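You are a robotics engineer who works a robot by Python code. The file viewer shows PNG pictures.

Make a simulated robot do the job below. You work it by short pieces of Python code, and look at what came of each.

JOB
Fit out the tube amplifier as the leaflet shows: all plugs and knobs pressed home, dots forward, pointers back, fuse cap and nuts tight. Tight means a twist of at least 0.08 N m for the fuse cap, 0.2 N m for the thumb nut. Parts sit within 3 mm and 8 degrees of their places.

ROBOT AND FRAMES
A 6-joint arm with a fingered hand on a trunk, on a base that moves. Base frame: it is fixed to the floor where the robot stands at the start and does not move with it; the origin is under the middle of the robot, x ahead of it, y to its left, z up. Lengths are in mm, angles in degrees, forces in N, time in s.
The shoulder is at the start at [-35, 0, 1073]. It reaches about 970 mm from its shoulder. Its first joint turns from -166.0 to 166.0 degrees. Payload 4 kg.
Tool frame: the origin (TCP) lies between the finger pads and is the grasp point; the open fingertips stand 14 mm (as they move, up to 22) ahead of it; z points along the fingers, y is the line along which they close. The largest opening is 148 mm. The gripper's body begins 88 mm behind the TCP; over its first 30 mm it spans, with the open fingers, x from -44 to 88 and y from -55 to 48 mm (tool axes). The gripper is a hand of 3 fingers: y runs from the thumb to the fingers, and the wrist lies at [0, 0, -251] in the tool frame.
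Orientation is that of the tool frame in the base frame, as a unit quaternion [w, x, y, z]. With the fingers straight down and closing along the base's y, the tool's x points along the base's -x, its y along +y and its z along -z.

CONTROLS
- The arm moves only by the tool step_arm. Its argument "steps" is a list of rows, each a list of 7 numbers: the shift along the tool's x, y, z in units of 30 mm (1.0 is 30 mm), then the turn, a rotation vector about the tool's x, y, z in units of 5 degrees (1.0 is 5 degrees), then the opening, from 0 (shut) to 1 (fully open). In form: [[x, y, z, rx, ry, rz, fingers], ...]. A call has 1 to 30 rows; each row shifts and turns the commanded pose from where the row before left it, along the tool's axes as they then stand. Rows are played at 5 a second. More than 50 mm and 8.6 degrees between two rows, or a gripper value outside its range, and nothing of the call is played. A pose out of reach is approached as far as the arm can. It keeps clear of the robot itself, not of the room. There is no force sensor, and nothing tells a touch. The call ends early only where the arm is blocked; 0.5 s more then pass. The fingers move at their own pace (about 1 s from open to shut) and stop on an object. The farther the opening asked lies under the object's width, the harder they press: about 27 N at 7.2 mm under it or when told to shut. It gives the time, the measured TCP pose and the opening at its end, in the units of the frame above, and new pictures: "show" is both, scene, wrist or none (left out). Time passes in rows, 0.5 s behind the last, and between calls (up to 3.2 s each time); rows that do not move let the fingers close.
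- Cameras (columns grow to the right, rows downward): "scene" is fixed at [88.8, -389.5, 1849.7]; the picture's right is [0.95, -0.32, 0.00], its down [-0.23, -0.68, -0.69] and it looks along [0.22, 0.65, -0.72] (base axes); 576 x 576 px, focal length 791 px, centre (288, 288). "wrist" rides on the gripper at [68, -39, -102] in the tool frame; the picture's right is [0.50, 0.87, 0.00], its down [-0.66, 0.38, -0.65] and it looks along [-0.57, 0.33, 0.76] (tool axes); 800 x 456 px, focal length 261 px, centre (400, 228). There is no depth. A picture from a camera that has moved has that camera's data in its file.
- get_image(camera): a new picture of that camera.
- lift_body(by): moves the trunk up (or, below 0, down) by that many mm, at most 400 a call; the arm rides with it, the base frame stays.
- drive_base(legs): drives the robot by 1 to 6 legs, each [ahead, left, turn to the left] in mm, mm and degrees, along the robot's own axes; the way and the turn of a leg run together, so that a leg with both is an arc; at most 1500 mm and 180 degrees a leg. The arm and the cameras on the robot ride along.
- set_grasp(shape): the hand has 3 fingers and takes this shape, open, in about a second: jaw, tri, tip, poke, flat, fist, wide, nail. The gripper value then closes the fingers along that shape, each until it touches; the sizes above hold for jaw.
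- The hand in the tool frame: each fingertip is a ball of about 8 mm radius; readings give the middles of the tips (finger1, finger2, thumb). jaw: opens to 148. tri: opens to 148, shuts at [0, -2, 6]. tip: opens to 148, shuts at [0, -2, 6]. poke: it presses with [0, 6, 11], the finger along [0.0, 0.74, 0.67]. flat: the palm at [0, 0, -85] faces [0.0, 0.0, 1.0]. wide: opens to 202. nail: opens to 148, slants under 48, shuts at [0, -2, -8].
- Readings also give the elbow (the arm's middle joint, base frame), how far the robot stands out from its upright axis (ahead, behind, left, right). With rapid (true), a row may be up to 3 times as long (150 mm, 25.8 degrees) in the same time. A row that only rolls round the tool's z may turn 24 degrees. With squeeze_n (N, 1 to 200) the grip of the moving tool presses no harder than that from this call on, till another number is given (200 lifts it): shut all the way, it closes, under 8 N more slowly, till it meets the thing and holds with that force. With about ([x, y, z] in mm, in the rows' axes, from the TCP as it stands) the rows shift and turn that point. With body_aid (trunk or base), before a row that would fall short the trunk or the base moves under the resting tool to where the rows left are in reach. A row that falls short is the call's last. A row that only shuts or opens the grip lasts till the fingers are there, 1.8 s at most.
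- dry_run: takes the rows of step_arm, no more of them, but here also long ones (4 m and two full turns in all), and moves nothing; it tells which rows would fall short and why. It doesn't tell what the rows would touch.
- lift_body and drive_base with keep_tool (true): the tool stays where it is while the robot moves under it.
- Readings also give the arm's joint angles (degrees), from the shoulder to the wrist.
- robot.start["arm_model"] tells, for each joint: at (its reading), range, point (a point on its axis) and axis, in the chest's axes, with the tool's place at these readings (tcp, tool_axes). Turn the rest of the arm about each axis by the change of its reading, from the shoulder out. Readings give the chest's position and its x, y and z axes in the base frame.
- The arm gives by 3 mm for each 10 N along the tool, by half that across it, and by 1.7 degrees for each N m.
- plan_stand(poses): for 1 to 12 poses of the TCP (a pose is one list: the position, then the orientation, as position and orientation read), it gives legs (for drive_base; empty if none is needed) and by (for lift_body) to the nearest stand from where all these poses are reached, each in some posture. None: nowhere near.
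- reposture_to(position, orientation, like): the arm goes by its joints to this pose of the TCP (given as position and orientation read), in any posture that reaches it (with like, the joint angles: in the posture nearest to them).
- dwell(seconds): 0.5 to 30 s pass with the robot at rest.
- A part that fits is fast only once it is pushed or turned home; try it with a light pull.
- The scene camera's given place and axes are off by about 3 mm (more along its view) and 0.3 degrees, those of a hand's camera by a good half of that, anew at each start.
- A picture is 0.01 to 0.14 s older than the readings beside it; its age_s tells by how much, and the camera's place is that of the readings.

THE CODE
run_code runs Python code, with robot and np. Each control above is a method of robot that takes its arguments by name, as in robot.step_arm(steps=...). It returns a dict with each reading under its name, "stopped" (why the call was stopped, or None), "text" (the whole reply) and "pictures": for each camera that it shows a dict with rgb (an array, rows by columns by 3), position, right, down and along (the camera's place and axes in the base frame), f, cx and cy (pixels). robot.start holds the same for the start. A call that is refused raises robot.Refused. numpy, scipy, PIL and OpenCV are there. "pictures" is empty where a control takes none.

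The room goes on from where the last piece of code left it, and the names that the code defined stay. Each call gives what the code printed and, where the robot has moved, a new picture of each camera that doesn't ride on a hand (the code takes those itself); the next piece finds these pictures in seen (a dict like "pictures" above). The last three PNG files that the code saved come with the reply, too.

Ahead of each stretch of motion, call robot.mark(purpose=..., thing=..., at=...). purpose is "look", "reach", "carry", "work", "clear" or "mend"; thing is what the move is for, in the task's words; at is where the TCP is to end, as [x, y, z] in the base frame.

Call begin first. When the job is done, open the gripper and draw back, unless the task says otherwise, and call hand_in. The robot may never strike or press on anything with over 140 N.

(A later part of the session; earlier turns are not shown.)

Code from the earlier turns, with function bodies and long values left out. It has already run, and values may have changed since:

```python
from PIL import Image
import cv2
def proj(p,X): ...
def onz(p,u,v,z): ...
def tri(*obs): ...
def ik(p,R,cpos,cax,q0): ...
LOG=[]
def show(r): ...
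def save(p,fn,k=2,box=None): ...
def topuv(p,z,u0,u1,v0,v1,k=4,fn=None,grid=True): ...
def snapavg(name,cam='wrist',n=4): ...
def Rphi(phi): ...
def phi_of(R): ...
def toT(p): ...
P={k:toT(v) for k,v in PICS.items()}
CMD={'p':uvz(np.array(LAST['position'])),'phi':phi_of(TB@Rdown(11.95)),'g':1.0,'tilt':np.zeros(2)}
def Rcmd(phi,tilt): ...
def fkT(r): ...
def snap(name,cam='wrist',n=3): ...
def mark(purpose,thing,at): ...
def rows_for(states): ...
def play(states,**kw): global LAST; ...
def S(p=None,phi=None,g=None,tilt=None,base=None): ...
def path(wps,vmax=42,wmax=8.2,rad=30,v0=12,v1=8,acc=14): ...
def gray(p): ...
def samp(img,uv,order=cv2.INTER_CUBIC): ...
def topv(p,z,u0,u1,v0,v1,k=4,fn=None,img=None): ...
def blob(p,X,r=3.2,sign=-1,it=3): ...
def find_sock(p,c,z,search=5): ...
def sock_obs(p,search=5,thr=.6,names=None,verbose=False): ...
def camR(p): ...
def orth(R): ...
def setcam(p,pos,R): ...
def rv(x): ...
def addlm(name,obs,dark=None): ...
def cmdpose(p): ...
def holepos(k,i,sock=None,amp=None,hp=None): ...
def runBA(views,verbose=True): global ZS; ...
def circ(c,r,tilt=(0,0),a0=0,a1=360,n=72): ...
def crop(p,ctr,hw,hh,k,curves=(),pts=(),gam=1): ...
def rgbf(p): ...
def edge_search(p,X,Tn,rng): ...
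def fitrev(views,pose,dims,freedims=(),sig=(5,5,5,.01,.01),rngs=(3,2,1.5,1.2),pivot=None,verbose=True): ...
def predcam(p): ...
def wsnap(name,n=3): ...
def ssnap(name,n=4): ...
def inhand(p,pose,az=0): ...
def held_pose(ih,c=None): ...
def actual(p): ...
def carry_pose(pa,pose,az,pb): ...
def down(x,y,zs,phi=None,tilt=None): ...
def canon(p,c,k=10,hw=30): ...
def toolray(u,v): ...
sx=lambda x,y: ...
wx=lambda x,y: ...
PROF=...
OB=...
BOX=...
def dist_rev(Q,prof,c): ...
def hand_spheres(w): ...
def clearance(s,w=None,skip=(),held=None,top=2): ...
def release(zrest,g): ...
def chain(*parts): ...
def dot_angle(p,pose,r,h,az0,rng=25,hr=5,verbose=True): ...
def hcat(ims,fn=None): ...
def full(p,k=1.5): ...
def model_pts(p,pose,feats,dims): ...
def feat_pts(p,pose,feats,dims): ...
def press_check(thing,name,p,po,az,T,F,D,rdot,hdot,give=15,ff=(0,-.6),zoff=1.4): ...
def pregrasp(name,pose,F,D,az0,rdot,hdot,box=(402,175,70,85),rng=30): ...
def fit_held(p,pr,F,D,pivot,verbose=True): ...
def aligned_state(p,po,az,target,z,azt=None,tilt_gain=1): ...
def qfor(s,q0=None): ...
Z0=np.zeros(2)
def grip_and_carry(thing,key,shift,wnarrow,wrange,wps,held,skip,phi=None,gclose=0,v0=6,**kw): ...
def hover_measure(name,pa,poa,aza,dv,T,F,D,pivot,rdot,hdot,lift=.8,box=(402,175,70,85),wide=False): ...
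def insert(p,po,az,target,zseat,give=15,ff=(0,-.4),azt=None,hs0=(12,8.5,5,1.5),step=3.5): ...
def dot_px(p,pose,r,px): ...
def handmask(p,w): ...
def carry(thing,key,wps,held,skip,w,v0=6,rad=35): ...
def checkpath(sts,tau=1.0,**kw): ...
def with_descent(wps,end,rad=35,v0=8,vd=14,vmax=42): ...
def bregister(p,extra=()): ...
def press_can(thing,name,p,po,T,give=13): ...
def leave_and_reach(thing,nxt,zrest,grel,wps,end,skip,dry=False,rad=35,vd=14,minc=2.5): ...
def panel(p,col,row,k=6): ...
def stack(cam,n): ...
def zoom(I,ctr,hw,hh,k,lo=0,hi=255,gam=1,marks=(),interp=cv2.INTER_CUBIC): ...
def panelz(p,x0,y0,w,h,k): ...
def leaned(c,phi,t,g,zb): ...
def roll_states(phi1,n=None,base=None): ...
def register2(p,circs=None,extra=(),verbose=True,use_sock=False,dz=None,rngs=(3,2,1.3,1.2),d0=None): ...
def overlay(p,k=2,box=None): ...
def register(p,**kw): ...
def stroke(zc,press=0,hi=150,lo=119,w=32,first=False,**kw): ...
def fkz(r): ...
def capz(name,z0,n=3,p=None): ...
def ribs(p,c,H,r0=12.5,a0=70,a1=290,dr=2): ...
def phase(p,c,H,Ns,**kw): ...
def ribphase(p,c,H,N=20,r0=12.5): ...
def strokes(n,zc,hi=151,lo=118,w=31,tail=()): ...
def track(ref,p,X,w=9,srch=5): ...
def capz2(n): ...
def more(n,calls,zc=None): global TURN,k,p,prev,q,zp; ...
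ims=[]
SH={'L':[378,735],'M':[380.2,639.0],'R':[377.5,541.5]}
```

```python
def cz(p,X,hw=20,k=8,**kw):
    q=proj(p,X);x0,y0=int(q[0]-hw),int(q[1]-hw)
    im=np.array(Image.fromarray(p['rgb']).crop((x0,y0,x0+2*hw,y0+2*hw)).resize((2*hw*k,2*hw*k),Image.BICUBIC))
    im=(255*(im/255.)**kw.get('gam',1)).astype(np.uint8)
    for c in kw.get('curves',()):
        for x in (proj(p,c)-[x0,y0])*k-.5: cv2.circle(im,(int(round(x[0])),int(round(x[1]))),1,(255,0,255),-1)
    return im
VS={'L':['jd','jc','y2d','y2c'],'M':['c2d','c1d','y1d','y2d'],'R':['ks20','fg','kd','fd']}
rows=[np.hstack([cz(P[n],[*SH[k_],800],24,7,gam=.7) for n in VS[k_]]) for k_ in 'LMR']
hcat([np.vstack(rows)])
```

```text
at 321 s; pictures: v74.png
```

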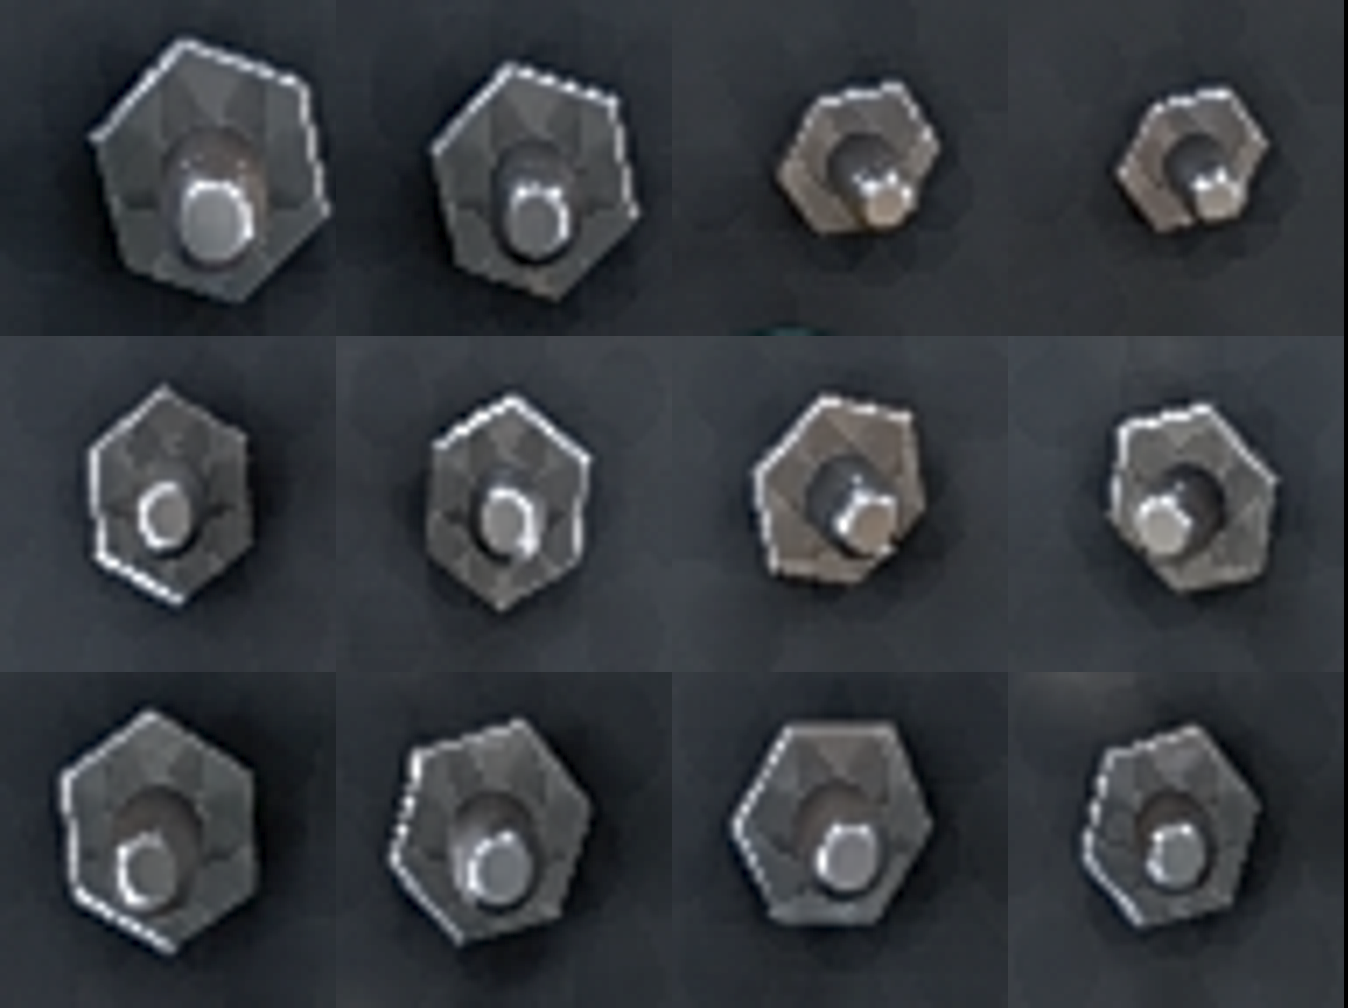

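```python
tipsz={'L':[(213,216),(537,215),(883,203),(1214,197)],'M':[(166,519),(507,522),(867,521),(1163,524)],'R':[(148,869),(499,869),(846,856),(1177,857)]}
hexv={'L':[[(92,137),(183,37),(304,77),(330,210),(240,303),(124,268)],[(431,152),(511,62),(618,99),(639,214),(556,300),(453,266)],[(775,174),(816,98),(900,82),(939,144),None,(819,236)],[(1117,174),(1153,104),(1229,86),(1269,145),None,(1160,234)]],
      'M':[[(89,452),(166,385),(246,438),(253,540),(179,606),(96,556)],[(432,444),(514,393),(591,460),(578,562),(500,611),(426,549)],[(753,475),(824,394),(914,414),(925,504),(856,584),(769,572)],[(1107,510),(1118,420),(1208,402),(1278,480),(1264,574),(1178,592)]],
      'R':[[(60,780),(150,708),(252,774),(258,888),(173,954),(71,897)],[(415,750),(521,717),(594,812),(557,916),(461,947),(388,859)],[(731,828),(787,721),(892,721),(932,825),(878,920),(772,921)],[(1082,846),(1106,750),(1199,724),(1262,812),(1229,904),(1140,928)]]}
for ri,k_ in enumerate('LMR'):
    obs=[];print(k_)
    for ci,n in enumerate(VS[k_]):
        p=P[n];q=proj(p,[*SH[k_],800]);x0,y0=int(q[0]-24),int(q[1]-24)
        f=lambda t:(x0+(t[0]-ci*336+.5)/7,y0+(t[1]-ri*336+.5)/7)
        obs.append((p,*f(tipsz[k_][ci])))
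        hv=hexv[k_][ci];W=[onz(p,*f(t),796.5) if t else None for t in hv]
        cs=[(W[i]+W[i+3])/2 for i in range(3) if W[i] is not None and W[i+3] is not None]
        print(' ',n,'tip',np.round(onz(p,*f(tipsz[k_][ci]),806.7),2),'hex',np.round(np.mean(cs,0),2),'diag',np.round([np.linalg.norm(W[i]-W[i+3]) for i in range(3) if W[i] is not None and W[i+3] is not None],1),'cam',np.round(p['position']))
    print(tri(*obs))
```

```text
L
  jd tip [377.1 737.2 806.7] hex [377.1 737.3 796.5] diag [14.5 14.4 14.6] cam [361. 719. 915.]
  jc tip [377.3 737.  806.7] hex [377.6 737.3 796.5] diag [14.3 14.4 14.6] cam [360. 716. 933.]
  y2d tip [377.8 737.1 806.7] hex [377.6 737.3 796.5] diag [14.4 14.6] cam [340. 670. 962.]
  y2c tip [377.7 737.2 806.7] hex [377.6 737.6 796.5] diag [14.7 14.8] cam [335. 667. 981.]
(array([377.3, 736.9, 807.4]), [0.4, 0.1, 0.3, 0.2])
M
  c2d tip [380.2 639.  806.7] hex [380.3 639.1 796.5] diag [14.2 14.6 14.4] cam [377. 660. 972.]
  c1d tip [380.3 639.3 806.7] hex [380.2 639.2 796.5] diag [14.2 14.5 14.5] cam [374. 624. 974.]
  y1d tip [380.1 639.2 806.7] hex [380.3 639.5 796.5] diag [14.4 14.5 14.9] cam [334. 611. 960.]
  y2d tip [380.2 639.1 806.7] hex [380.1 639.1 796.5] diag [14.5 15.  14.5] cam [340. 670. 962.]
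(array([380.2, 639.2, 806.9]), [0.2, 0.1, 0.1, 0.1])
R
  ks20 tip [376.7 540.9 806.7] hex [376.8 540.7 796.5] diag [14.5 14.8 14.7] cam [374. 571. 935.]
  fg tip [376.9 540.8 806.7] hex [377.  540.8 796.5] diag [14.5 14.7 14.6] cam [350. 553. 939.]
  kd tip [376.8 540.9 806.7] hex [376.9 541.1 796.5] diag [14.4 14.6 14.7] cam [345. 539. 945.]
  fd tip [376.8 541.4 806.7] hex [376.8 541.5 796.5] diag [14.1 14.3 14.4] cam [351. 552. 959.]
(array([376.7, 541.1, 807.3]), [0.1, 0.2, 0.2, 0.4])
at 321 s; pictures: none, as the robot has not moved
```

```python
SH={'L':np.array([377.3,737.1]),'M':np.array([380.2,639.15]),'R':np.array([376.85,541.05])}
OB['fcap']=('fcap',412.8,503.1,810.7)
for k_ in SH: OB['sh'+k_]=('shaft',*SH[k_],794)
print({n:('d' in P[n],np.round(P[n]['position']).tolist()) for n in ['ka','kb','ja','g1h','g1a','g1b','fa','c1a','g2h','c2a','y1a','y2a']})
for k_,w in [('M',32),('L',25),('R',25)]:
    print(k_)
    for ph in range(140,260,10):
        print(' ',ph,clearance(S([*SH[k_],813],ph,0,Z0),w=w,skip=['deck','sh'+k_]),clearance(S([*SH[k_],813],ph,0,Z0),w=w+12,skip=['deck','sh'+k_],top=1),clearance(S([*SH[k_],850],ph,0,Z0),w=w+12,skip=['deck','sh'+k_],top=1))
```

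```text
{'ka': (True, [370.0, 208.0, 884.0]), 'kb': (True, [370.0, 208.0, 884.0]), 'ja': (True, [350.0, 181.0, 878.0]), 'g1h': (True, [510.0, 255.0, 988.0]), 'g1a': (False, [472.0, 262.0, 921.0]), 'g1b': (False, [472.0, 262.0, 921.0]), 'fa': (True, [324.0, 111.0, 881.0]), 'c1a': (True, [300.0, 166.0, 939.0]), 'g2h': (True, [475.0, 196.0, 983.0]), 'c2a': (True, [319.0, 111.0, 938.0]), 'y1a': (False, [486.0, 187.0, 908.0]), 'y2a': (False, [549.0, 131.0, 908.0])}
M
  140 [(-9.7, 'can1'), (-8.1, 'can2')] [(-10.3, 'can1')] [(-7.4, 'can1')]
  150 [(-0.9, 'can1'), (0.7, 'can2')] [(-0.9, 'can1')] [(0.7, 'can1')]
  160 [(7.8, 'can1'), (9.4, 'can2')] [(8.0, 'can1')] [(9.1, 'can1')]
  170 [(15.7, 'can1'), (17.2, 'can2')] [(16.0, 'can1')] [(17.5, 'can1')]
  180 [(21.8, 'can1'), (21.8, 'can2')] [(21.2, 'b2')] [(22.6, 'b2')]
  190 [(15.2, 'can2'), (16.5, 'can1')] [(15.5, 'can2')] [(16.9, 'can2')]
  200 [(7.2, 'can2'), (8.7, 'can1')] [(7.4, 'can2')] [(8.6, 'can2')]
  210 [(-1.6, 'can2'), (-0.0, 'can1')] [(-1.5, 'can2')] [(0.1, 'can2')]
  220 [(-10.3, 'can2'), (-8.8, 'can1')] [(-11.0, 'can2')] [(-8.0, 'can2')]
  230 [(-18.1, 'can2'), (-16.9, 'can1')] [(-20.1, 'can2')] [(-14.8, 'can2')]
  240 [(-21.5, 'can1'), (-21.4, 'can2')] [(-25.0, 'can1')] [(-17.5, 'can1')]
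  250 [(-17.7, 'can1'), (-16.3, 'can2')] [(-19.5, 'can1')] [(-14.5, 'can1')]
L
  140 [(-14.3, 'can1'), (0.5, 's_yL')] [(-15.1, 'can1')] [(-11.5, 'can1')]
  150 [(-6.0, 'can1'), (4.4, 's_yL')] [(-6.0, 'can1')] [(-4.2, 'can1')]
  160 [(2.5, 'can1'), (9.7, 's_yL')] [(2.7, 'can1')] [(3.8, 'can1')]
  170 [(10.4, 'can1'), (15.6, 's_yL')] [(10.6, 'can1')] [(11.8, 'can1')]
  180 [(16.4, 'b1'), (17.8, 'can1')] [(12.9, 'b1')] [(14.2, 'b1')]
  190 [(14.1, 'jewel'), (17.2, 'can1')] [(13.8, 'jewel')] [(15.2, 'b1')]
  200 [(8.3, 'jewel'), (9.7, 'can1')] [(7.1, 'jewel')] [(11.1, 'can1')]
  210 [(1.8, 'can1'), (3.5, 'jewel')] [(1.2, 'jewel')] [(3.0, 'can1')]
  220 [(-6.7, 'can1'), (0.4, 'jewel')] [(-6.8, 'can1')] [(-4.8, 'can1')]
  230 [(-15.0, 'can1'), (0.1, 'jewel')] [(-15.9, 'can1')] [(-12.1, 'can1')]
  240 [(-21.7, 'can1'), (-1.5, 's_yL')] [(-24.4, 'can1')] [(-17.5, 'can1')]
  250 [(-21.3, 'can1'), (-1.4, 's_yL')] [(-23.7, 'can1')] [(-17.2, 'can1')]
R
  140 [(-11.3, 'fcap'), (-6.4, 'can2')] [(-12.7, 'fcap')] [(-4.5, 'can2')]
  150 [(-6.2, 'fcap'), (1.2, 'holder')] [(-7.9, 'fcap')] [(3.4, 'can2')]
  160 [(0.4, 'fcap'), (6.6, 'holder')] [(-0.1, 'fcap')] [(11.4, 'fcap')]
  170 [(7.7, 'fcap'), (12.9, 'holder')] [(7.9, 'fcap')] [(15.0, 'r2')]
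  180 [(14.8, 'fcap'), (16.4, 'r2')] [(12.9, 'r2')] [(14.2, 'r2')]
  190 [(10.0, 'can2'), (15.2, 's_yR')] [(10.2, 'can2')] [(11.3, 'can2')]
  200 [(2.0, 'can2'), (9.3, 's_yR')] [(2.2, 'can2')] [(3.3, 'can2')]
  210 [(-6.5, 'can2'), (4.1, 's_yR')] [(-6.5, 'can2')] [(-4.6, 'can2')]
  220 [(-14.8, 'can2'), (0.3, 's_yR')] [(-15.6, 'can2')] [(-11.9, 'can2')]
  230 [(-21.6, 'can2'), (-2.0, 'fcap')] [(-24.1, 'can2')] [(-17.4, 'can2')]
  240 [(-21.6, 'can2'), (-8.2, 'fcap')] [(-24.0, 'can2')] [(-17.4, 'can2')]
  250 [(-14.7, 'can2'), (-12.3, 'fcap')] [(-15.5, 'can2')] [(-11.8, 'can2')]
at 321 s; pictures: none, as the robot has not moved
```

```python
CRD={'rt':15.3,'H':19,'rb':16}
FCR=[('c','rt','H',0,354),('c','rb',0,-60,60)]
po,CRD=fitrev([(P['ka'],FCR),(P['g1h'],FCR[:1]),(P['ks20'],FCR)],[437,297.3,757.5,0,0],CRD,['rt','H','rb'],sig=(5,5,.01,.01,.01))
cream=po[:2].copy()
hcat([cz(P[n],po[:3]+[0,0,10],h,k_,curves=[feat_pts(P[n],po,FCR,CRD)[0]]) for n,h,k_ in [('ka',45,5),('g1h',30,7),('ks20',25,9)]])
KND={'rt':12,'H':18.3,'rb':12.6}
FKN=[('c','rt','H',90,270),('c','rb',0,-70,70),('k','rb',0,'rt','H')]
pB,KND=fitrev([(P['fa'],FKN),(P['W0'],FKN)],[451.3,56.2,757.5,0,0],KND,['rt','H','rb'],sig=(5,5,.01,.01,.01))
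pA,_=fitrev([(P['c1a'],FKN[:1]),(P['Sk'],FKN)],[501.4,69.5,757.5,0,0],KND,sig=(5,5,.01,.01,.01))
hcat([cz(P[n],q[:3]+[0,0,10],h,k_,curves=[feat_pts(P[n],q,FKN,KND)[0]],gam=.6) for n,q,h,k_ in [('fa',pB,28,7),('W0',pB,20,10),('c1a',pA,20,10),('Sk',pA,14,12)]])
print(qfor(S([*cream,774],121,0,Z0)),qfor(S([*pA[:2],774],83,0,Z0)),qfor(S([*pB[:2],774],51,0,Z0)))
```

```text
fit [437.74, 298.69, 757.5, -0.0, 0.0] {'rt': 15.63, 'H': 17.09, 'rb': 15.48} med px [0.3, 0.32, 0.3] n [(71, 81), (58, 60), (73, 81)]
fit [452.77, 55.66, 757.5, -0.0, -0.0] {'rt': 11.7, 'H': 16.52, 'rb': 11.8} med px [0.3, 0.16] n [(75, 75), (56, 75)]
fit [502.45, 69.85, 757.5, 0.0, -0.0] {} med px [0.19, 0.33] n [(30, 31), (74, 75)]
(array([  8.8,  29.9,   0. , 121.2,   4.5,  19.4, -14.5]), np.float64(0.0)) (array([31.3, 43.8,  0. , 89.9,  8.1, 38.3, -1. ]), np.float64(0.0)) (array([35.4, 40.8,  0. , 97.9, 10.1, 33.8, 24.9]), np.float64(0.0))
at 321 s; pictures: v75.png, v76.png
```

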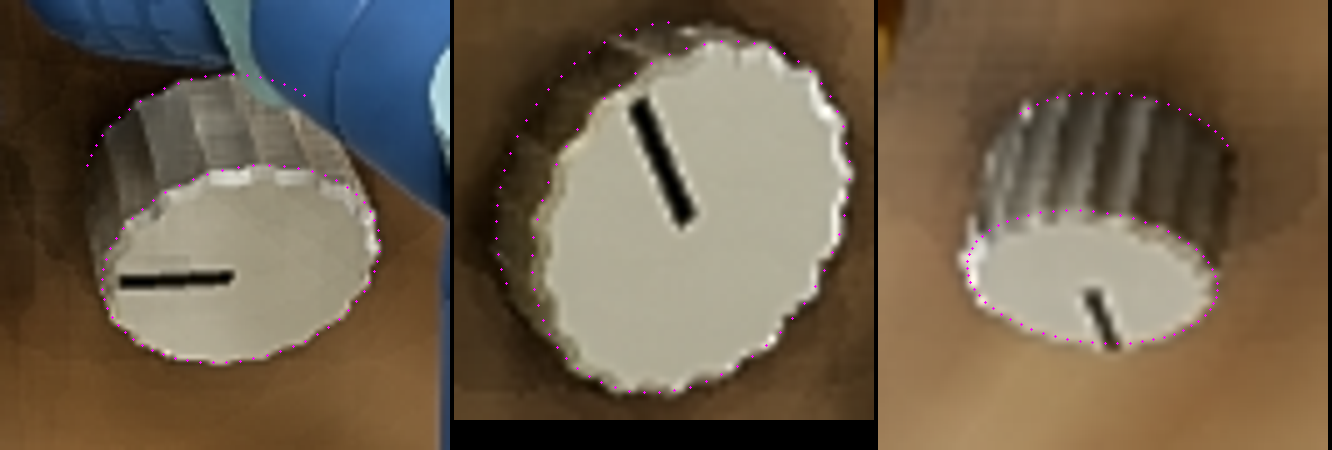

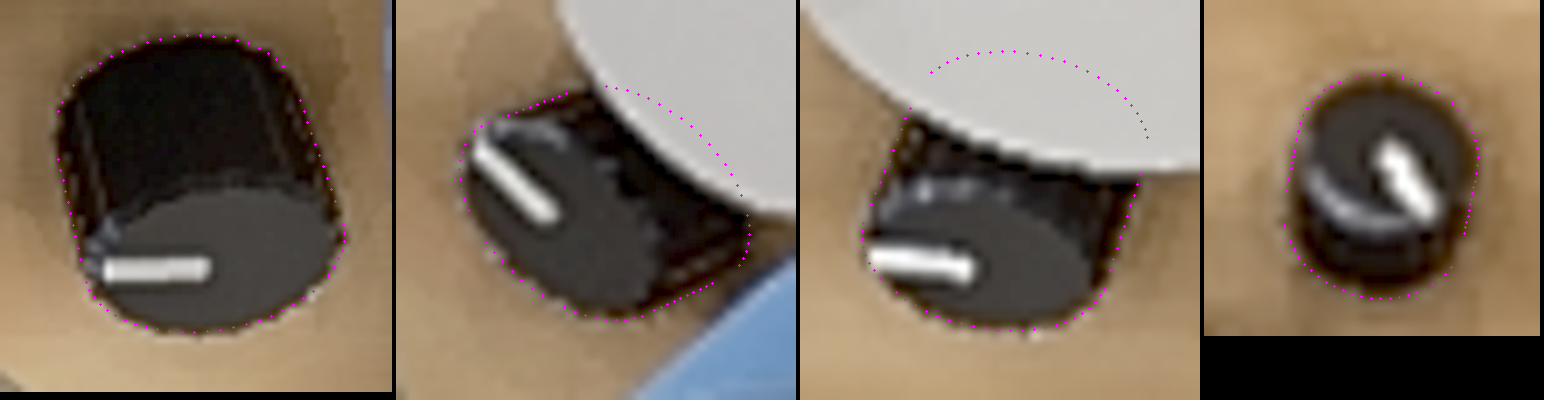

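```python
for c,r in LOG:
    if c['p'][2]<790: print(r['time'],np.round(c['p'],1),round(c['phi']),round(c['g']*148,1),r['width'],r['fingertips'])
for n in ['fa','fb','ja','ka','kb']:
    if n in P: print(n,P[n]['cmd']['p'],np.round(actual(P[n])[0],1) if 'd' in P[n] else None)
```

```text
Traceback (most recent call last):
  File "code127", line 2, in <module>
    if c['p'][2]<790: print(r['time'],np.round(c['p'],1),round(c['phi']),round(c['g']*148,1),r['width'],r['fingertips'])
                                                         ~~~~~^^^^^^^^^^
TypeError: type numpy.ndarray doesn't define __round__ method
at 321 s; pictures: none, as the robot has not moved
```

```python
for c,r in LOG:
    if c['p'][2]<790: print(r['time'],np.round(c['p'],1),round(float(c['phi'])),round(float(c['g'])*148,1),r['width'],r['fingertips'])
for n in ['fa','fb','ja','ka','kb']:
    if n in P: print(n,P[n]['cmd']['p'],np.round(actual(P[n])[0],1) if 'd' in P[n] else None)
```

```text
165.2 [380.   58.3 777. ] 136 22.0 23.0 [[15.9, 10.1, 5.9], [-15.6, 9.0, 6.9], [-0.3, -19.0, 6.1]]
166.7 [378.8  59.3 776. ] 136 0.0 6.1 [[8.7, 4.1, 5.4], [-9.0, 4.9, 4.7], [0.9, -7.2, 5.1]]
183.6 [387.  250.3 773.5] 240 30.0 31.2 [[19.4, 11.7, 5.4], [-20.2, 10.4, 5.3], [0.4, -22.0, 5.4]]
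184.5 [387.6 250.5 772.5] 240 0.0 24.1 [[9.6, 6.3, 1.6], [-10.5, 6.3, 2.3], [-0.6, -13.2, 3.1]]
197.3 [436.3 249.2 780. ] 210 39.0 38.6 [[24.5, 12.7, 6.5], [-23.2, 13.5, 6.4], [0.1, -27.1, 6.5]]
199.2 [435.9 249.4 780. ] 210 0.0 28.8 [[15.1, 7.4, 3.1], [-15.7, 8.9, 4.0], [-0.1, -18.8, 3.9]]
fa [380.   58.3 777. ] [381.6  57.4 778.1]
fb [378.8  59.3 776. ] None
ja [387.  250.3 773.5] [387.8 249.9 774.6]
ka [436.3 249.2 780. ] [437.8 248.6 780.5]
kb [435.9 249.4 780. ] [437.7 248.6 780.5]
at 321 s; pictures: none, as the robot has not moved
```

```python
PROF['cream']=[(15.9,0),(15.9,17.5)];PROF['knob']=[(12,0),(12,17.2)]
OB['cream']=('cream',437.7,298.6,757.5);OB['kB']=('knob',452.7,55.8,757.5);OB['kA']=('knob',502.4,69.8,757.5)
c0=np.array([436.5,299.1])
rel=[S(g=33/148)]
go=chain(lambda:rel,lambda:with_descent([S([411.5,503,862],124),S([405,440,862],122,g=46/148),S([*c0,835],121,g=46/148),S([*c0,802],121,g=46/148)],S([*c0,772],121,g=46/148),rad=30))
c=checkpath(go,skip=['board','fcap','holder','cream'])
print([ (np.round(s['p']).tolist(),clearance(s,skip=[k for k in OB if k!='fcap']+list(BOX),top=1)[0][0]) for s in go[:7]])
```

```text
rows 12 clear [('r2', (1.6, [412.0, 503.0, 831.0])), ('nutL', (5.8, [436.0, 299.0, 772.0])), ('postR', (7.9, [412.0, 503.0, 831.0]))]
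[([412.0, 503.0, 831.0], 3.1), ([412.0, 503.0, 845.0], 3.7), ([410.0, 484.0, 861.0], 12.2), ([407.0, 445.0, 861.0], 20.0), ([413.0, 404.0, 855.0], 47.1), ([422.0, 365.0, 848.0], 82.5), ([431.0, 326.0, 840.0], 119.5)]
at 321 s; pictures: none, as the robot has not moved
```

```python
rel=[S(g=31/148)]
up=lambda:[S([412.0,503.1,842],121),S([411.5,503,856],124)]
go=chain(lambda:rel,up,lambda:with_descent([S([410,500,874],124),S([405,440,872],122,g=45/148),S([*c0,835],121,g=45/148),S([*c0,802],121,g=45/148)],S([*c0,772],121,g=45/148),rad=30,v0=14))
c=checkpath(go,skip=['board','holder','cream'])
if c>1.9:
    mark('clear','fuse cap',go[2]['p']);play(go[:1])
    play(go[1:3]) if False else None
    mark('reach','cream knob',go[-1]['p']);r=play(go[1:]);print(r['fingertips'])
    p=wsnap('n1a');bregister(p)
    po,_=fitrev([(p,FCR)],[437.7,298.6,757.5,0,0],CRD,['H'],sig=(5,5,.01,.01,.01));print(actual(p)[0])
    hcat([full(p,1.5)]);hcat([cz(p,po[:3]+[0,0,10],60,6,curves=[feat_pts(p,po,FCR,CRD)[0]])])
```

```text
rows 14 clear [('fcap', (-12.5, [412.0, 503.0, 831.0])), ('r2', (1.8, [412.0, 503.0, 831.0])), ('nutL', (5.9, [436.0, 299.0, 772.0]))]
at 321 s; pictures: none, as the robot has not moved
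```

```python
keep={k:np.copy(v) for k,v in CMD.items()};CMD.update(S(g=31/148));c=checkpath(go[1:],skip=['board','holder','cream']);CMD.update(keep)
if c>1.5:
    mark('clear','fuse cap',go[0]['p']);play(go[:1])
    mark('reach','cream knob',go[-1]['p']);r=play(go[1:]);print(r['fingertips'])
    p=wsnap('n1a');bregister(p)
    po,_=fitrev([(p,FCR)],[437.7,298.6,757.5,0,0],CRD,['H'],sig=(5,5,.01,.01,.01));print(actual(p)[0])
    hcat([full(p,1.5)]);hcat([cz(p,po[:3]+[0,0,10],60,6,curves=[feat_pts(p,po,FCR,CRD)[0]])])
```

```text
rows 13 clear [('r2', (1.9, [412.0, 503.0, 831.0])), ('fcap', (2.0, [412.0, 503.0, 839.0])), ('nutL', (5.9, [436.0, 299.0, 772.0]))]
t 322.6 cmd [412.2 503.1 830.8] 118.0 read-cmd [ 0.6 -1.1  1.8] rot [0.09, 0.07, 0.15] w 32.1 q [-20.2, 21.6, 0.0, 123.0, -7.4, 26.6, 27.8] chestz 1078.6
t 325.7 cmd [436.5 299.1 772. ] 121.0 read-cmd [ 1.8 -2.   3. ] rot [0.23, -0.1, 0.24] w 45.7 q [8.9, 29.7, 0.0, 121.3, 4.9, 19.4, -15.2] chestz 1078.7
[[25.9, 14.4, 5.3], [-26.5, 14.7, 4.9], [-0.4, -29.4, 5.3]]
reg2 [0, 58, 0, 31, 27, 0, 60, 0, 0] 0 d [2.0, -0.82, 2.14, -0.04, -0.18, 0.03] med 0.13
fit [438.14, 298.81, 757.5, 0.0, 0.0] {'H': 16.94} med px [0.44] n [(77, 81)]
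[438.5 298.3 774.1]
at 326 s; pictures: scene, v77.png, v78.png
```

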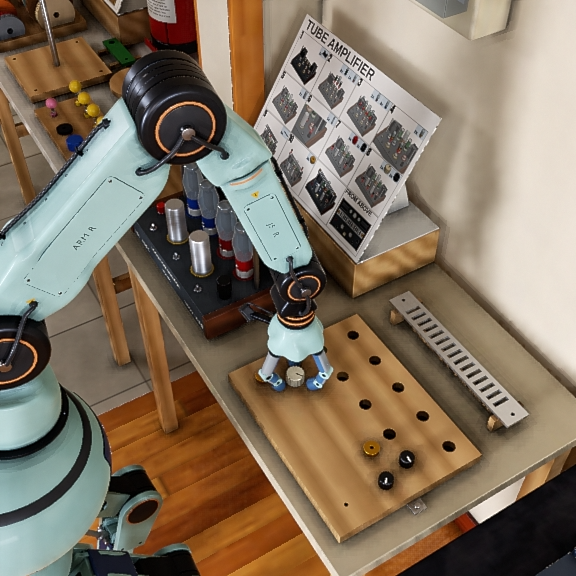

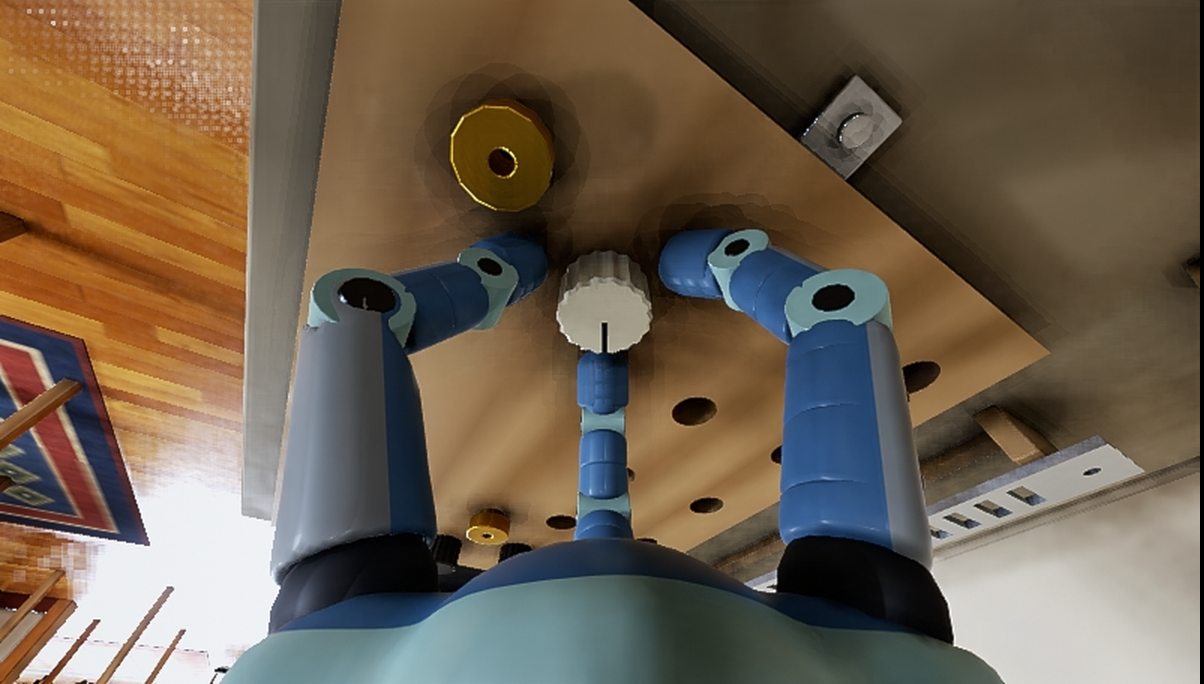

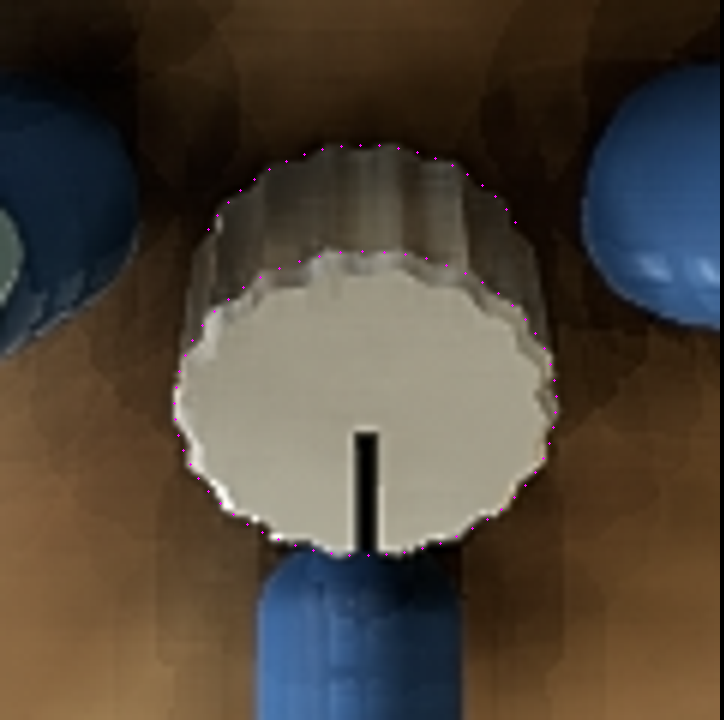

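```python
def grip_carry2(thing,key,shift,wnarrow,wrange,wps,end,held,skip,phi=None,sq=27,v0=6,vd=14,rad=35,minc=3):
    a=S(CMD['p']+shift,phi,g=wnarrow/148)
    r=play([a,a,S(g=0,base=a)],squeeze_n=sq);print(r['fingertips'])
    if not wrange[0]<r['width']<wrange[1]: print('odd width');return None
    OB.pop(key,None);st_=with_descent(wps(),end(),rad=rad,v0=v0,vd=vd);c=checkpath(st_,w=r['width'],held=held,skip=['board']+skip)
    if c<minc: print('not played');return None
    mark('carry',thing,st_[-1]['p']);r=play(st_);print(r['fingertips']);return st_
m0=SH['M']+[-.9,.4]
W_=lambda:[S([*CMD['p'][:2],815],121,0),S([390,470,895],165,0),S([376,630,900],180,0),S([*m0,858],180,0)]
E_=lambda:S([*m0,829],180,0)
keep={k:np.copy(v) for k,v in CMD.items()};CMD.update(S(g=0));t_=with_descent(W_(),E_(),v0=6);c=checkpath(t_,w=31,held=(16,15.9),skip=['board','cream']);CMD.update(keep)
print([np.round(s['p']).tolist() for s in t_])
```

```text
rows 16 clear [('can2', (-0.8, [379.0, 602.0, 892.0])), ('shM', (5.0, [379.0, 640.0, 829.0])), ('nutL', (7.0, [436.0, 299.0, 773.0]))]
[[436.0, 299.0, 784.0], [435.0, 303.0, 808.0], [428.0, 330.0, 830.0], [420.0, 361.0, 844.0], [411.0, 391.0, 858.0], [403.0, 422.0, 872.0], [395.0, 454.0, 887.0], [388.0, 492.0, 895.0], [385.0, 532.0, 897.0], [381.0, 573.0, 898.0], [378.0, 613.0, 898.0], [378.0, 635.0, 877.0], [379.0, 640.0, 858.0], [379.0, 640.0, 847.0], [379.0, 640.0, 835.0], [379.0, 640.0, 829.0]]
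at 326 s; pictures: none, as the robot has not moved
```

```python
W_=lambda:[S([*CMD['p'][:2],815],121,0),S([388,470,905],165,0),S([376,638,911],180,0),S([*m0,858],180,0)]
keep={k:np.copy(v) for k,v in CMD.items()};CMD.update(S(g=0));t_=with_descent(W_(),E_(),v0=6,rad=30);c=checkpath(t_,w=31,held=(16,15.9),skip=['board','cream']);CMD.update(keep)
if c>4:
    st_=grip_carry2('cream knob','cream',[-.4,.5,-1.5],36,(26,40),W_,E_,(17,15.9),['shM'],rad=30)
    if st_:
        p=wsnap('n1c');register(p);print(actual(p)[0])
        hcat([full(p,1.5)])
```

```text
rows 16 clear [('shM', (5.0, [379.0, 640.0, 829.0])), ('nutL', (7.0, [436.0, 299.0, 773.0])), ('can2', (9.3, [379.0, 612.0, 899.0]))]
t 326.8 cmd [436.1 299.6 770.5] 121.0 read-cmd [ 1.1 -2.5  1.7] rot [0.07, -0.09, 0.24] w 37.9 q [8.8, 30.0, 0.0, 121.3, 4.6, 19.2, -14.9] chestz 1078.6
[[16.9, 10.6, 2.5], [-16.5, 9.7, 3.3], [-0.4, -22.0, 3.2]]
rows 16 clear [('nutL', (5.5, [436.0, 300.0, 771.0])), ('can2', (8.8, [379.0, 612.0, 899.0])), ('deck', (17.5, [379.0, 640.0, 829.0]))]
t 330.5 cmd [379.3 639.5 829. ] 180.0 read-cmd [ 1.  -0.2  1.2] rot [-0.11, 0.04, 0.07] w 37.8 q [-38.6, 26.5, 0.0, 115.8, -11.9, 30.7, -12.2] chestz 1078.6
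[[16.1, 10.2, 3.2], [-17.9, 9.6, 3.0], [-0.4, -22.0, 3.2]]
reg2 [3, 2, 5, 0, 9, 60, 60, 0, 0, 60, 60, 60, 0, 0] 0 d [0.71, -0.15, 1.05, -0.07, -0.07, 0.02] med 0.1
[380.  639.4 830.1]
at 330 s; pictures: scene, v79.png
```

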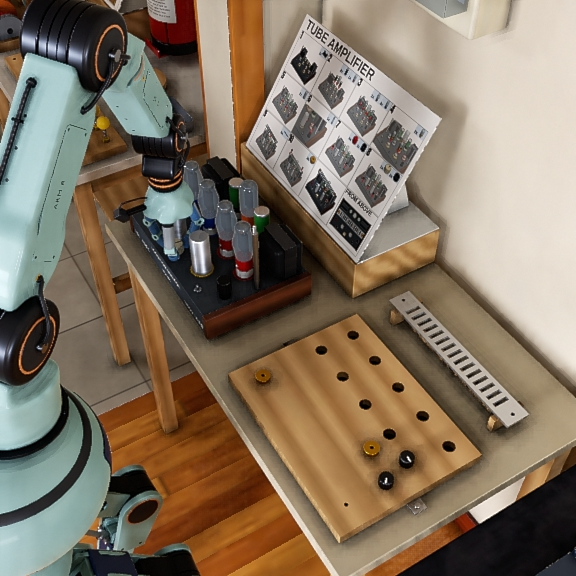

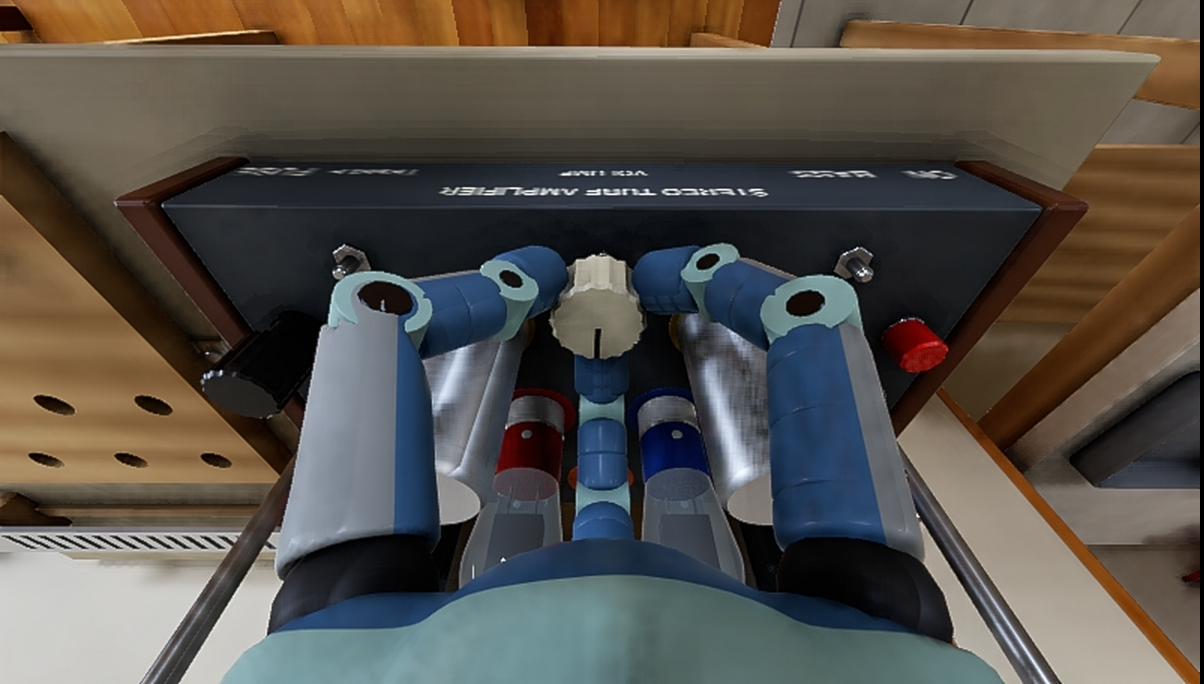

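```python
p=P['n1c']
CRD['H']=17.0
pr,az=carry_pose(P['n1a'],[438.14,298.81,757.5+1.5,0,0],301,p);print(pr,az)
FC2=[('c','rt','H',0,354),('c','rb',0,-50,50)]
po,_=fitrev([(p,FC2)],pr,CRD,sig=(3,3,1.5,3,3),rngs=(5,3,2,1.5))
ring=lambda c,r,z:np.array([[c[0]+r*np.cos(a),c[1]+r*np.sin(a),z] for a in np.radians(np.arange(0,360,20))])
hexp=lambda c:np.array([[c[0]+7.27*np.cos(a),c[1]+7.27*np.sin(a),796.5] for a in np.radians(np.arange(0,360,60))])
hcat([cz(p,po[:3]+[0,0,8],50,8,curves=[feat_pts(p,po,FC2,CRD)[0],hexp(SH['M'])]),np.vstack([cz(p,[*SH[k_],800],20,10,curves=[hexp(SH[k_]),ring(SH[k_],2,807)]) for k_ in 'LR'])])
```

```text
[379.3 639.3 814.9  -0.2   0.1] 359.98475962282885
fit [379.69, 637.48, 815.81, 0.77, 0.39] {} med px [0.38] n [(66, 77)]
at 330 s; pictures: v80.png
```

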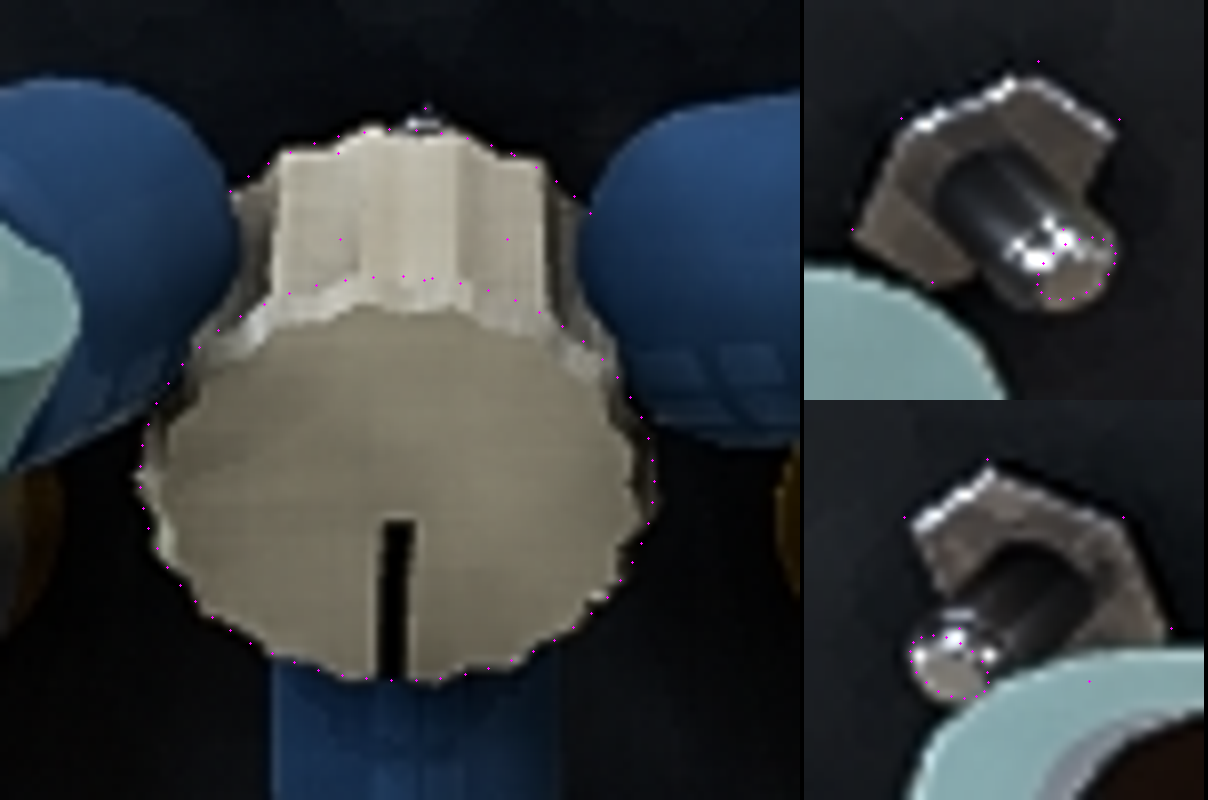

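```python
def unz(p,X,hw,k,pt,off=(0,0)):
    q=proj(p,X);return np.array([int(q[0]-hw)+(pt[0]-off[0]+.5)/k,int(q[1]-hw)+(pt[1]-off[1]+.5)/k])
tL=unz(p,[*SH['L'],800],20,10,(1078,278),(804,0));tR=unz(p,[*SH['R'],800],20,10,(951,673),(804,400))
for ri,k_,t_ in [(0,'L',tL),(2,'R',tR)]:
    obs=[(p,*t_)]
    for ci,n in enumerate(VS[k_]):
        pp=P[n];q=proj(pp,[*{'L':[378,735],'R':[377.5,541.5]}[k_],800]);x0,y0=int(q[0]-24),int(q[1]-24);t=tipsz[k_][ci]
        obs.append((pp,x0+(t[0]-ci*336+.5)/7,y0+(t[1]-ri*336+.5)/7))
    print(k_,tri(*obs))
ZT=807.2
register(p,extra=[(np.r_[SH['L'],ZT],tL),(np.r_[SH['R'],ZT],tR)],d0=p['d'].copy());print(actual(p)[0])
po,_=fitrev([(p,FC2)],po,CRD,sig=(3,3,1.5,3,3),rngs=(3,2,1.5))
po2,_=fitrev([(p,FC2)],[379.7,637.5,815.3,0,0],CRD,sig=(3,3,.6,1,1),rngs=(3,2,1.5))
def pointer(p,po,H,sign,r0=3,r1=10):
    Rt=rv([po[3],po[4],0]);c=np.array(po[:3])+Rt@[0,0,H];g=gray(p);A=np.radians(np.arange(0,360,2.));rr=np.linspace(r0,r1,12)
    I=np.array([samp(g,proj(p,c+np.stack([rr*np.cos(a),rr*np.sin(a),0*rr],-1)@Rt.T)).mean() for a in A]);a0=A[np.argmax(sign*I)]
    e1=Rt@[np.cos(a0),np.sin(a0),0];e2=Rt@[-np.sin(a0),np.cos(a0),0];s=np.linspace(-2.6,2.6,53);o=[]
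    for r_ in rr:
        J=sign*samp(g,proj(p,c+r_*e1+s[:,None]*e2));J=np.clip(J-np.median(J)-.25*(J.max()-np.median(J)),0,None);o.append((J*s).sum()/J.sum())
    m,b=np.polyfit(rr,o,1);az=(np.degrees(a0+np.arctan(m)))%360;print('pointer',round(az,1),'line passes the centre by',round(b,2));return az
az=pointer(p,po,17,-1,3,13);pointer(P['n1a'],[438.14,298.81,757.5,0,0],17,-1,3,13)
hcat([canon(p,po[:3]+[0,0,17],12,22),canon(P['n1a'],[438.14,298.81,774.5],12,22)])
```

```text
L (array([377.3, 736.8, 807.8]), [0.1, 0.5, 0.1, 0.3, 0.2])
R (array([376.8, 541.1, 807.3]), [0.3, 0.1, 0.2, 0.2, 0.3])
reg2 [4, 2, 11, 0, 9, 60, 60, 0, 0, 60, 60, 60, 0, 0] 2 d [0.37, -0.27, 1.0, -0.07, -0.08, 0.07] med 0.12
[379.7 639.3 830. ]
fit [379.06, 637.49, 815.97, 1.15, 1.19] {} med px [0.35] n [(67, 77)]
fit [379.5, 637.36, 815.61, 0.48, 0.2] {} med px [0.37] n [(65, 77)]
pointer 357.7 line passes the centre by 0.11
pointer 301.5 line passes the centre by 0.1
at 330 s; pictures: v81.png
```

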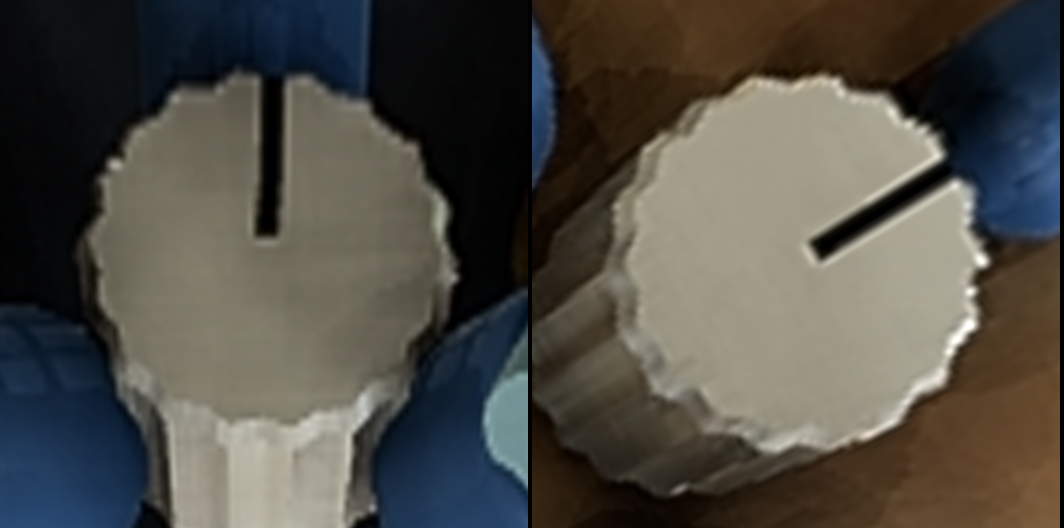

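```python
po=np.array([379.45,637.4,815.65,.5,.3])
st_,zs=insert(p,po,357.7,SH['M'],797.0,give=12,azt=-.1,hs0=(12.5,10.5,8.5,6,3),step=3)
print([np.round(s['p'],1).tolist() for s in st_])
k1=7
mark('work','cream knob',st_[-1]['p']);r=play(st_[:k1]);print(r['fingertips'])
def knobpose(name,pa,po,az,F,D,H,sign,r1,load=0,extra=()):
    pb=wsnap(name);register(pb,extra=extra,d0=np.array([.6,-.2,fkz(pb['read'])-pb['cmd']['p'][2],0,0,0]))
    pr,az2=carry_pose(pa,po,az,pb);print('hand',np.round(actual(pb)[0],2),'if no slip',np.round(pr,2))
    q,_=fitrev([(pb,F)],pr,D,sig=(1,1,3,2,2),rngs=(4,2.5,1.5,1.2));a=pointer(pb,q,H,sign,3,r1);return pb,q,a
pd_,q,a=knobpose('n1d',p,po,357.7,FC2,CRD,17,-1,13)
hcat([cz(pd_,q[:3]+[0,0,8],50,7,curves=[feat_pts(pd_,q,FC2,CRD)[0]])])
```

```text
corr [0.59, 1.86] 2.2 [-0.49, -0.32] seat cmd z 810.3
[[379.9, 641.4, 827.5], [379.9, 641.4, 825.5], [379.9, 641.4, 822.8], [379.9, 641.4, 820.8], [379.9, 641.4, 818.8], [379.9, 641.4, 816.3], [379.9, 641.4, 813.3], [379.9, 641.3, 807.8], [379.9, 641.2, 804.8], [379.9, 641.1, 801.8], [379.9, 641.0, 798.3]]
t 332.2 cmd [379.9 641.4 813.3] 182.2 read-cmd [ 1.2 -0.7  0.7] rot [0.12, -0.03, 0.06] w 37.8 q [-38.8, 28.7, 0.0, 115.6, -13.8, 28.6, -12.2] chestz 1078.6
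[[17.8, 10.1, 3.0], [-17.9, 9.6, 3.0], [-0.4, -22.0, 3.2]]
reg2 [9, 0, 19, 0, 0, 60, 27, 0, 0, 60, 60, 20, 0, 0] 0 d [0.02, 0.58, 0.41, 0.1, -0.18, -0.14] med 0.19
hand [379.9 642.  813.7] if no slip [379.9 640.  799.4   0.2  -0.1]
fit [379.59, 639.96, 799.59, 0.34, 0.45] {} med px [0.29] n [(70, 77)]
pointer 0.6 line passes the centre by -0.05
at 332 s; pictures: scene, v82.png
```

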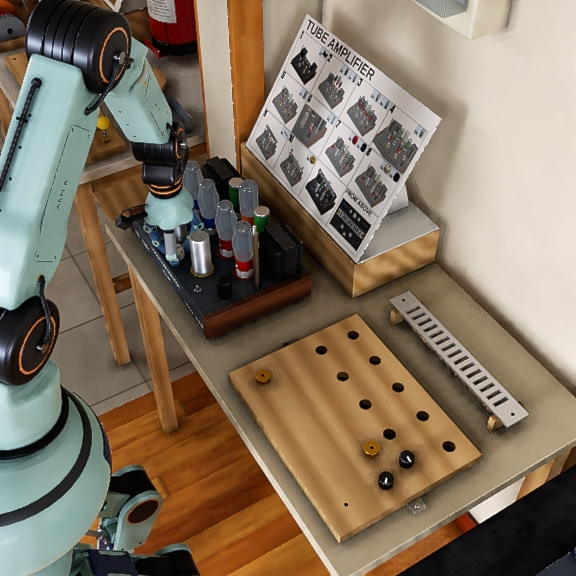

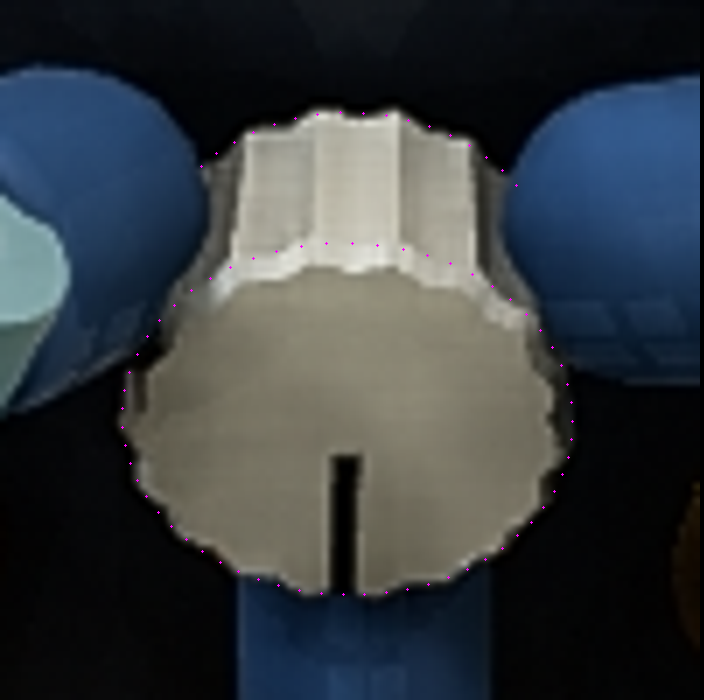

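```python
r=play([S(s['p']+[.2,-.3,0],base=s) for s in [S([*st_[k1]['p'][:2],810.5],base=st_[k1])]+st_[k1:]]);print(r['fingertips'])
pe,q,a=knobpose('n1e',p,po,357.7,FC2,CRD,17,-1,13)
hcat([cz(pe,q[:3]+[0,0,8],50,7,curves=[feat_pts(pe,q,FC2,CRD)[0]]),full(pe,1)])
```

```text
t 333.4 cmd [380.1 640.7 798.3] 182.2 read-cmd [ 1.2 -0.9 11.8] rot [0.29, -0.22, -0.16] w 37.8 q [-38.7, 29.4, 0.0, 115.5, -14.1, 27.9, -12.0] chestz 1078.1
[[16.5, 9.9, 2.1], [-15.9, 9.7, 2.6], [0.0, -20.9, 3.2]]
reg2 [9, 0, 19, 0, 0, 60, 21, 0, 0, 60, 60, 14, 0, 0] 0 d [-0.74, 0.57, 11.39, 0.22, -0.38, -0.12] med 0.18
hand [379.4 641.3 809.7] if no slip [379.4 639.4 795.4   0.3  -0.3]
fit [379.15, 639.83, 797.31, -0.67, 0.76] {} med px [0.34] n [(64, 77)]
pointer 0.8 line passes the centre by -0.08
at 333 s; pictures: scene, v83.png
```

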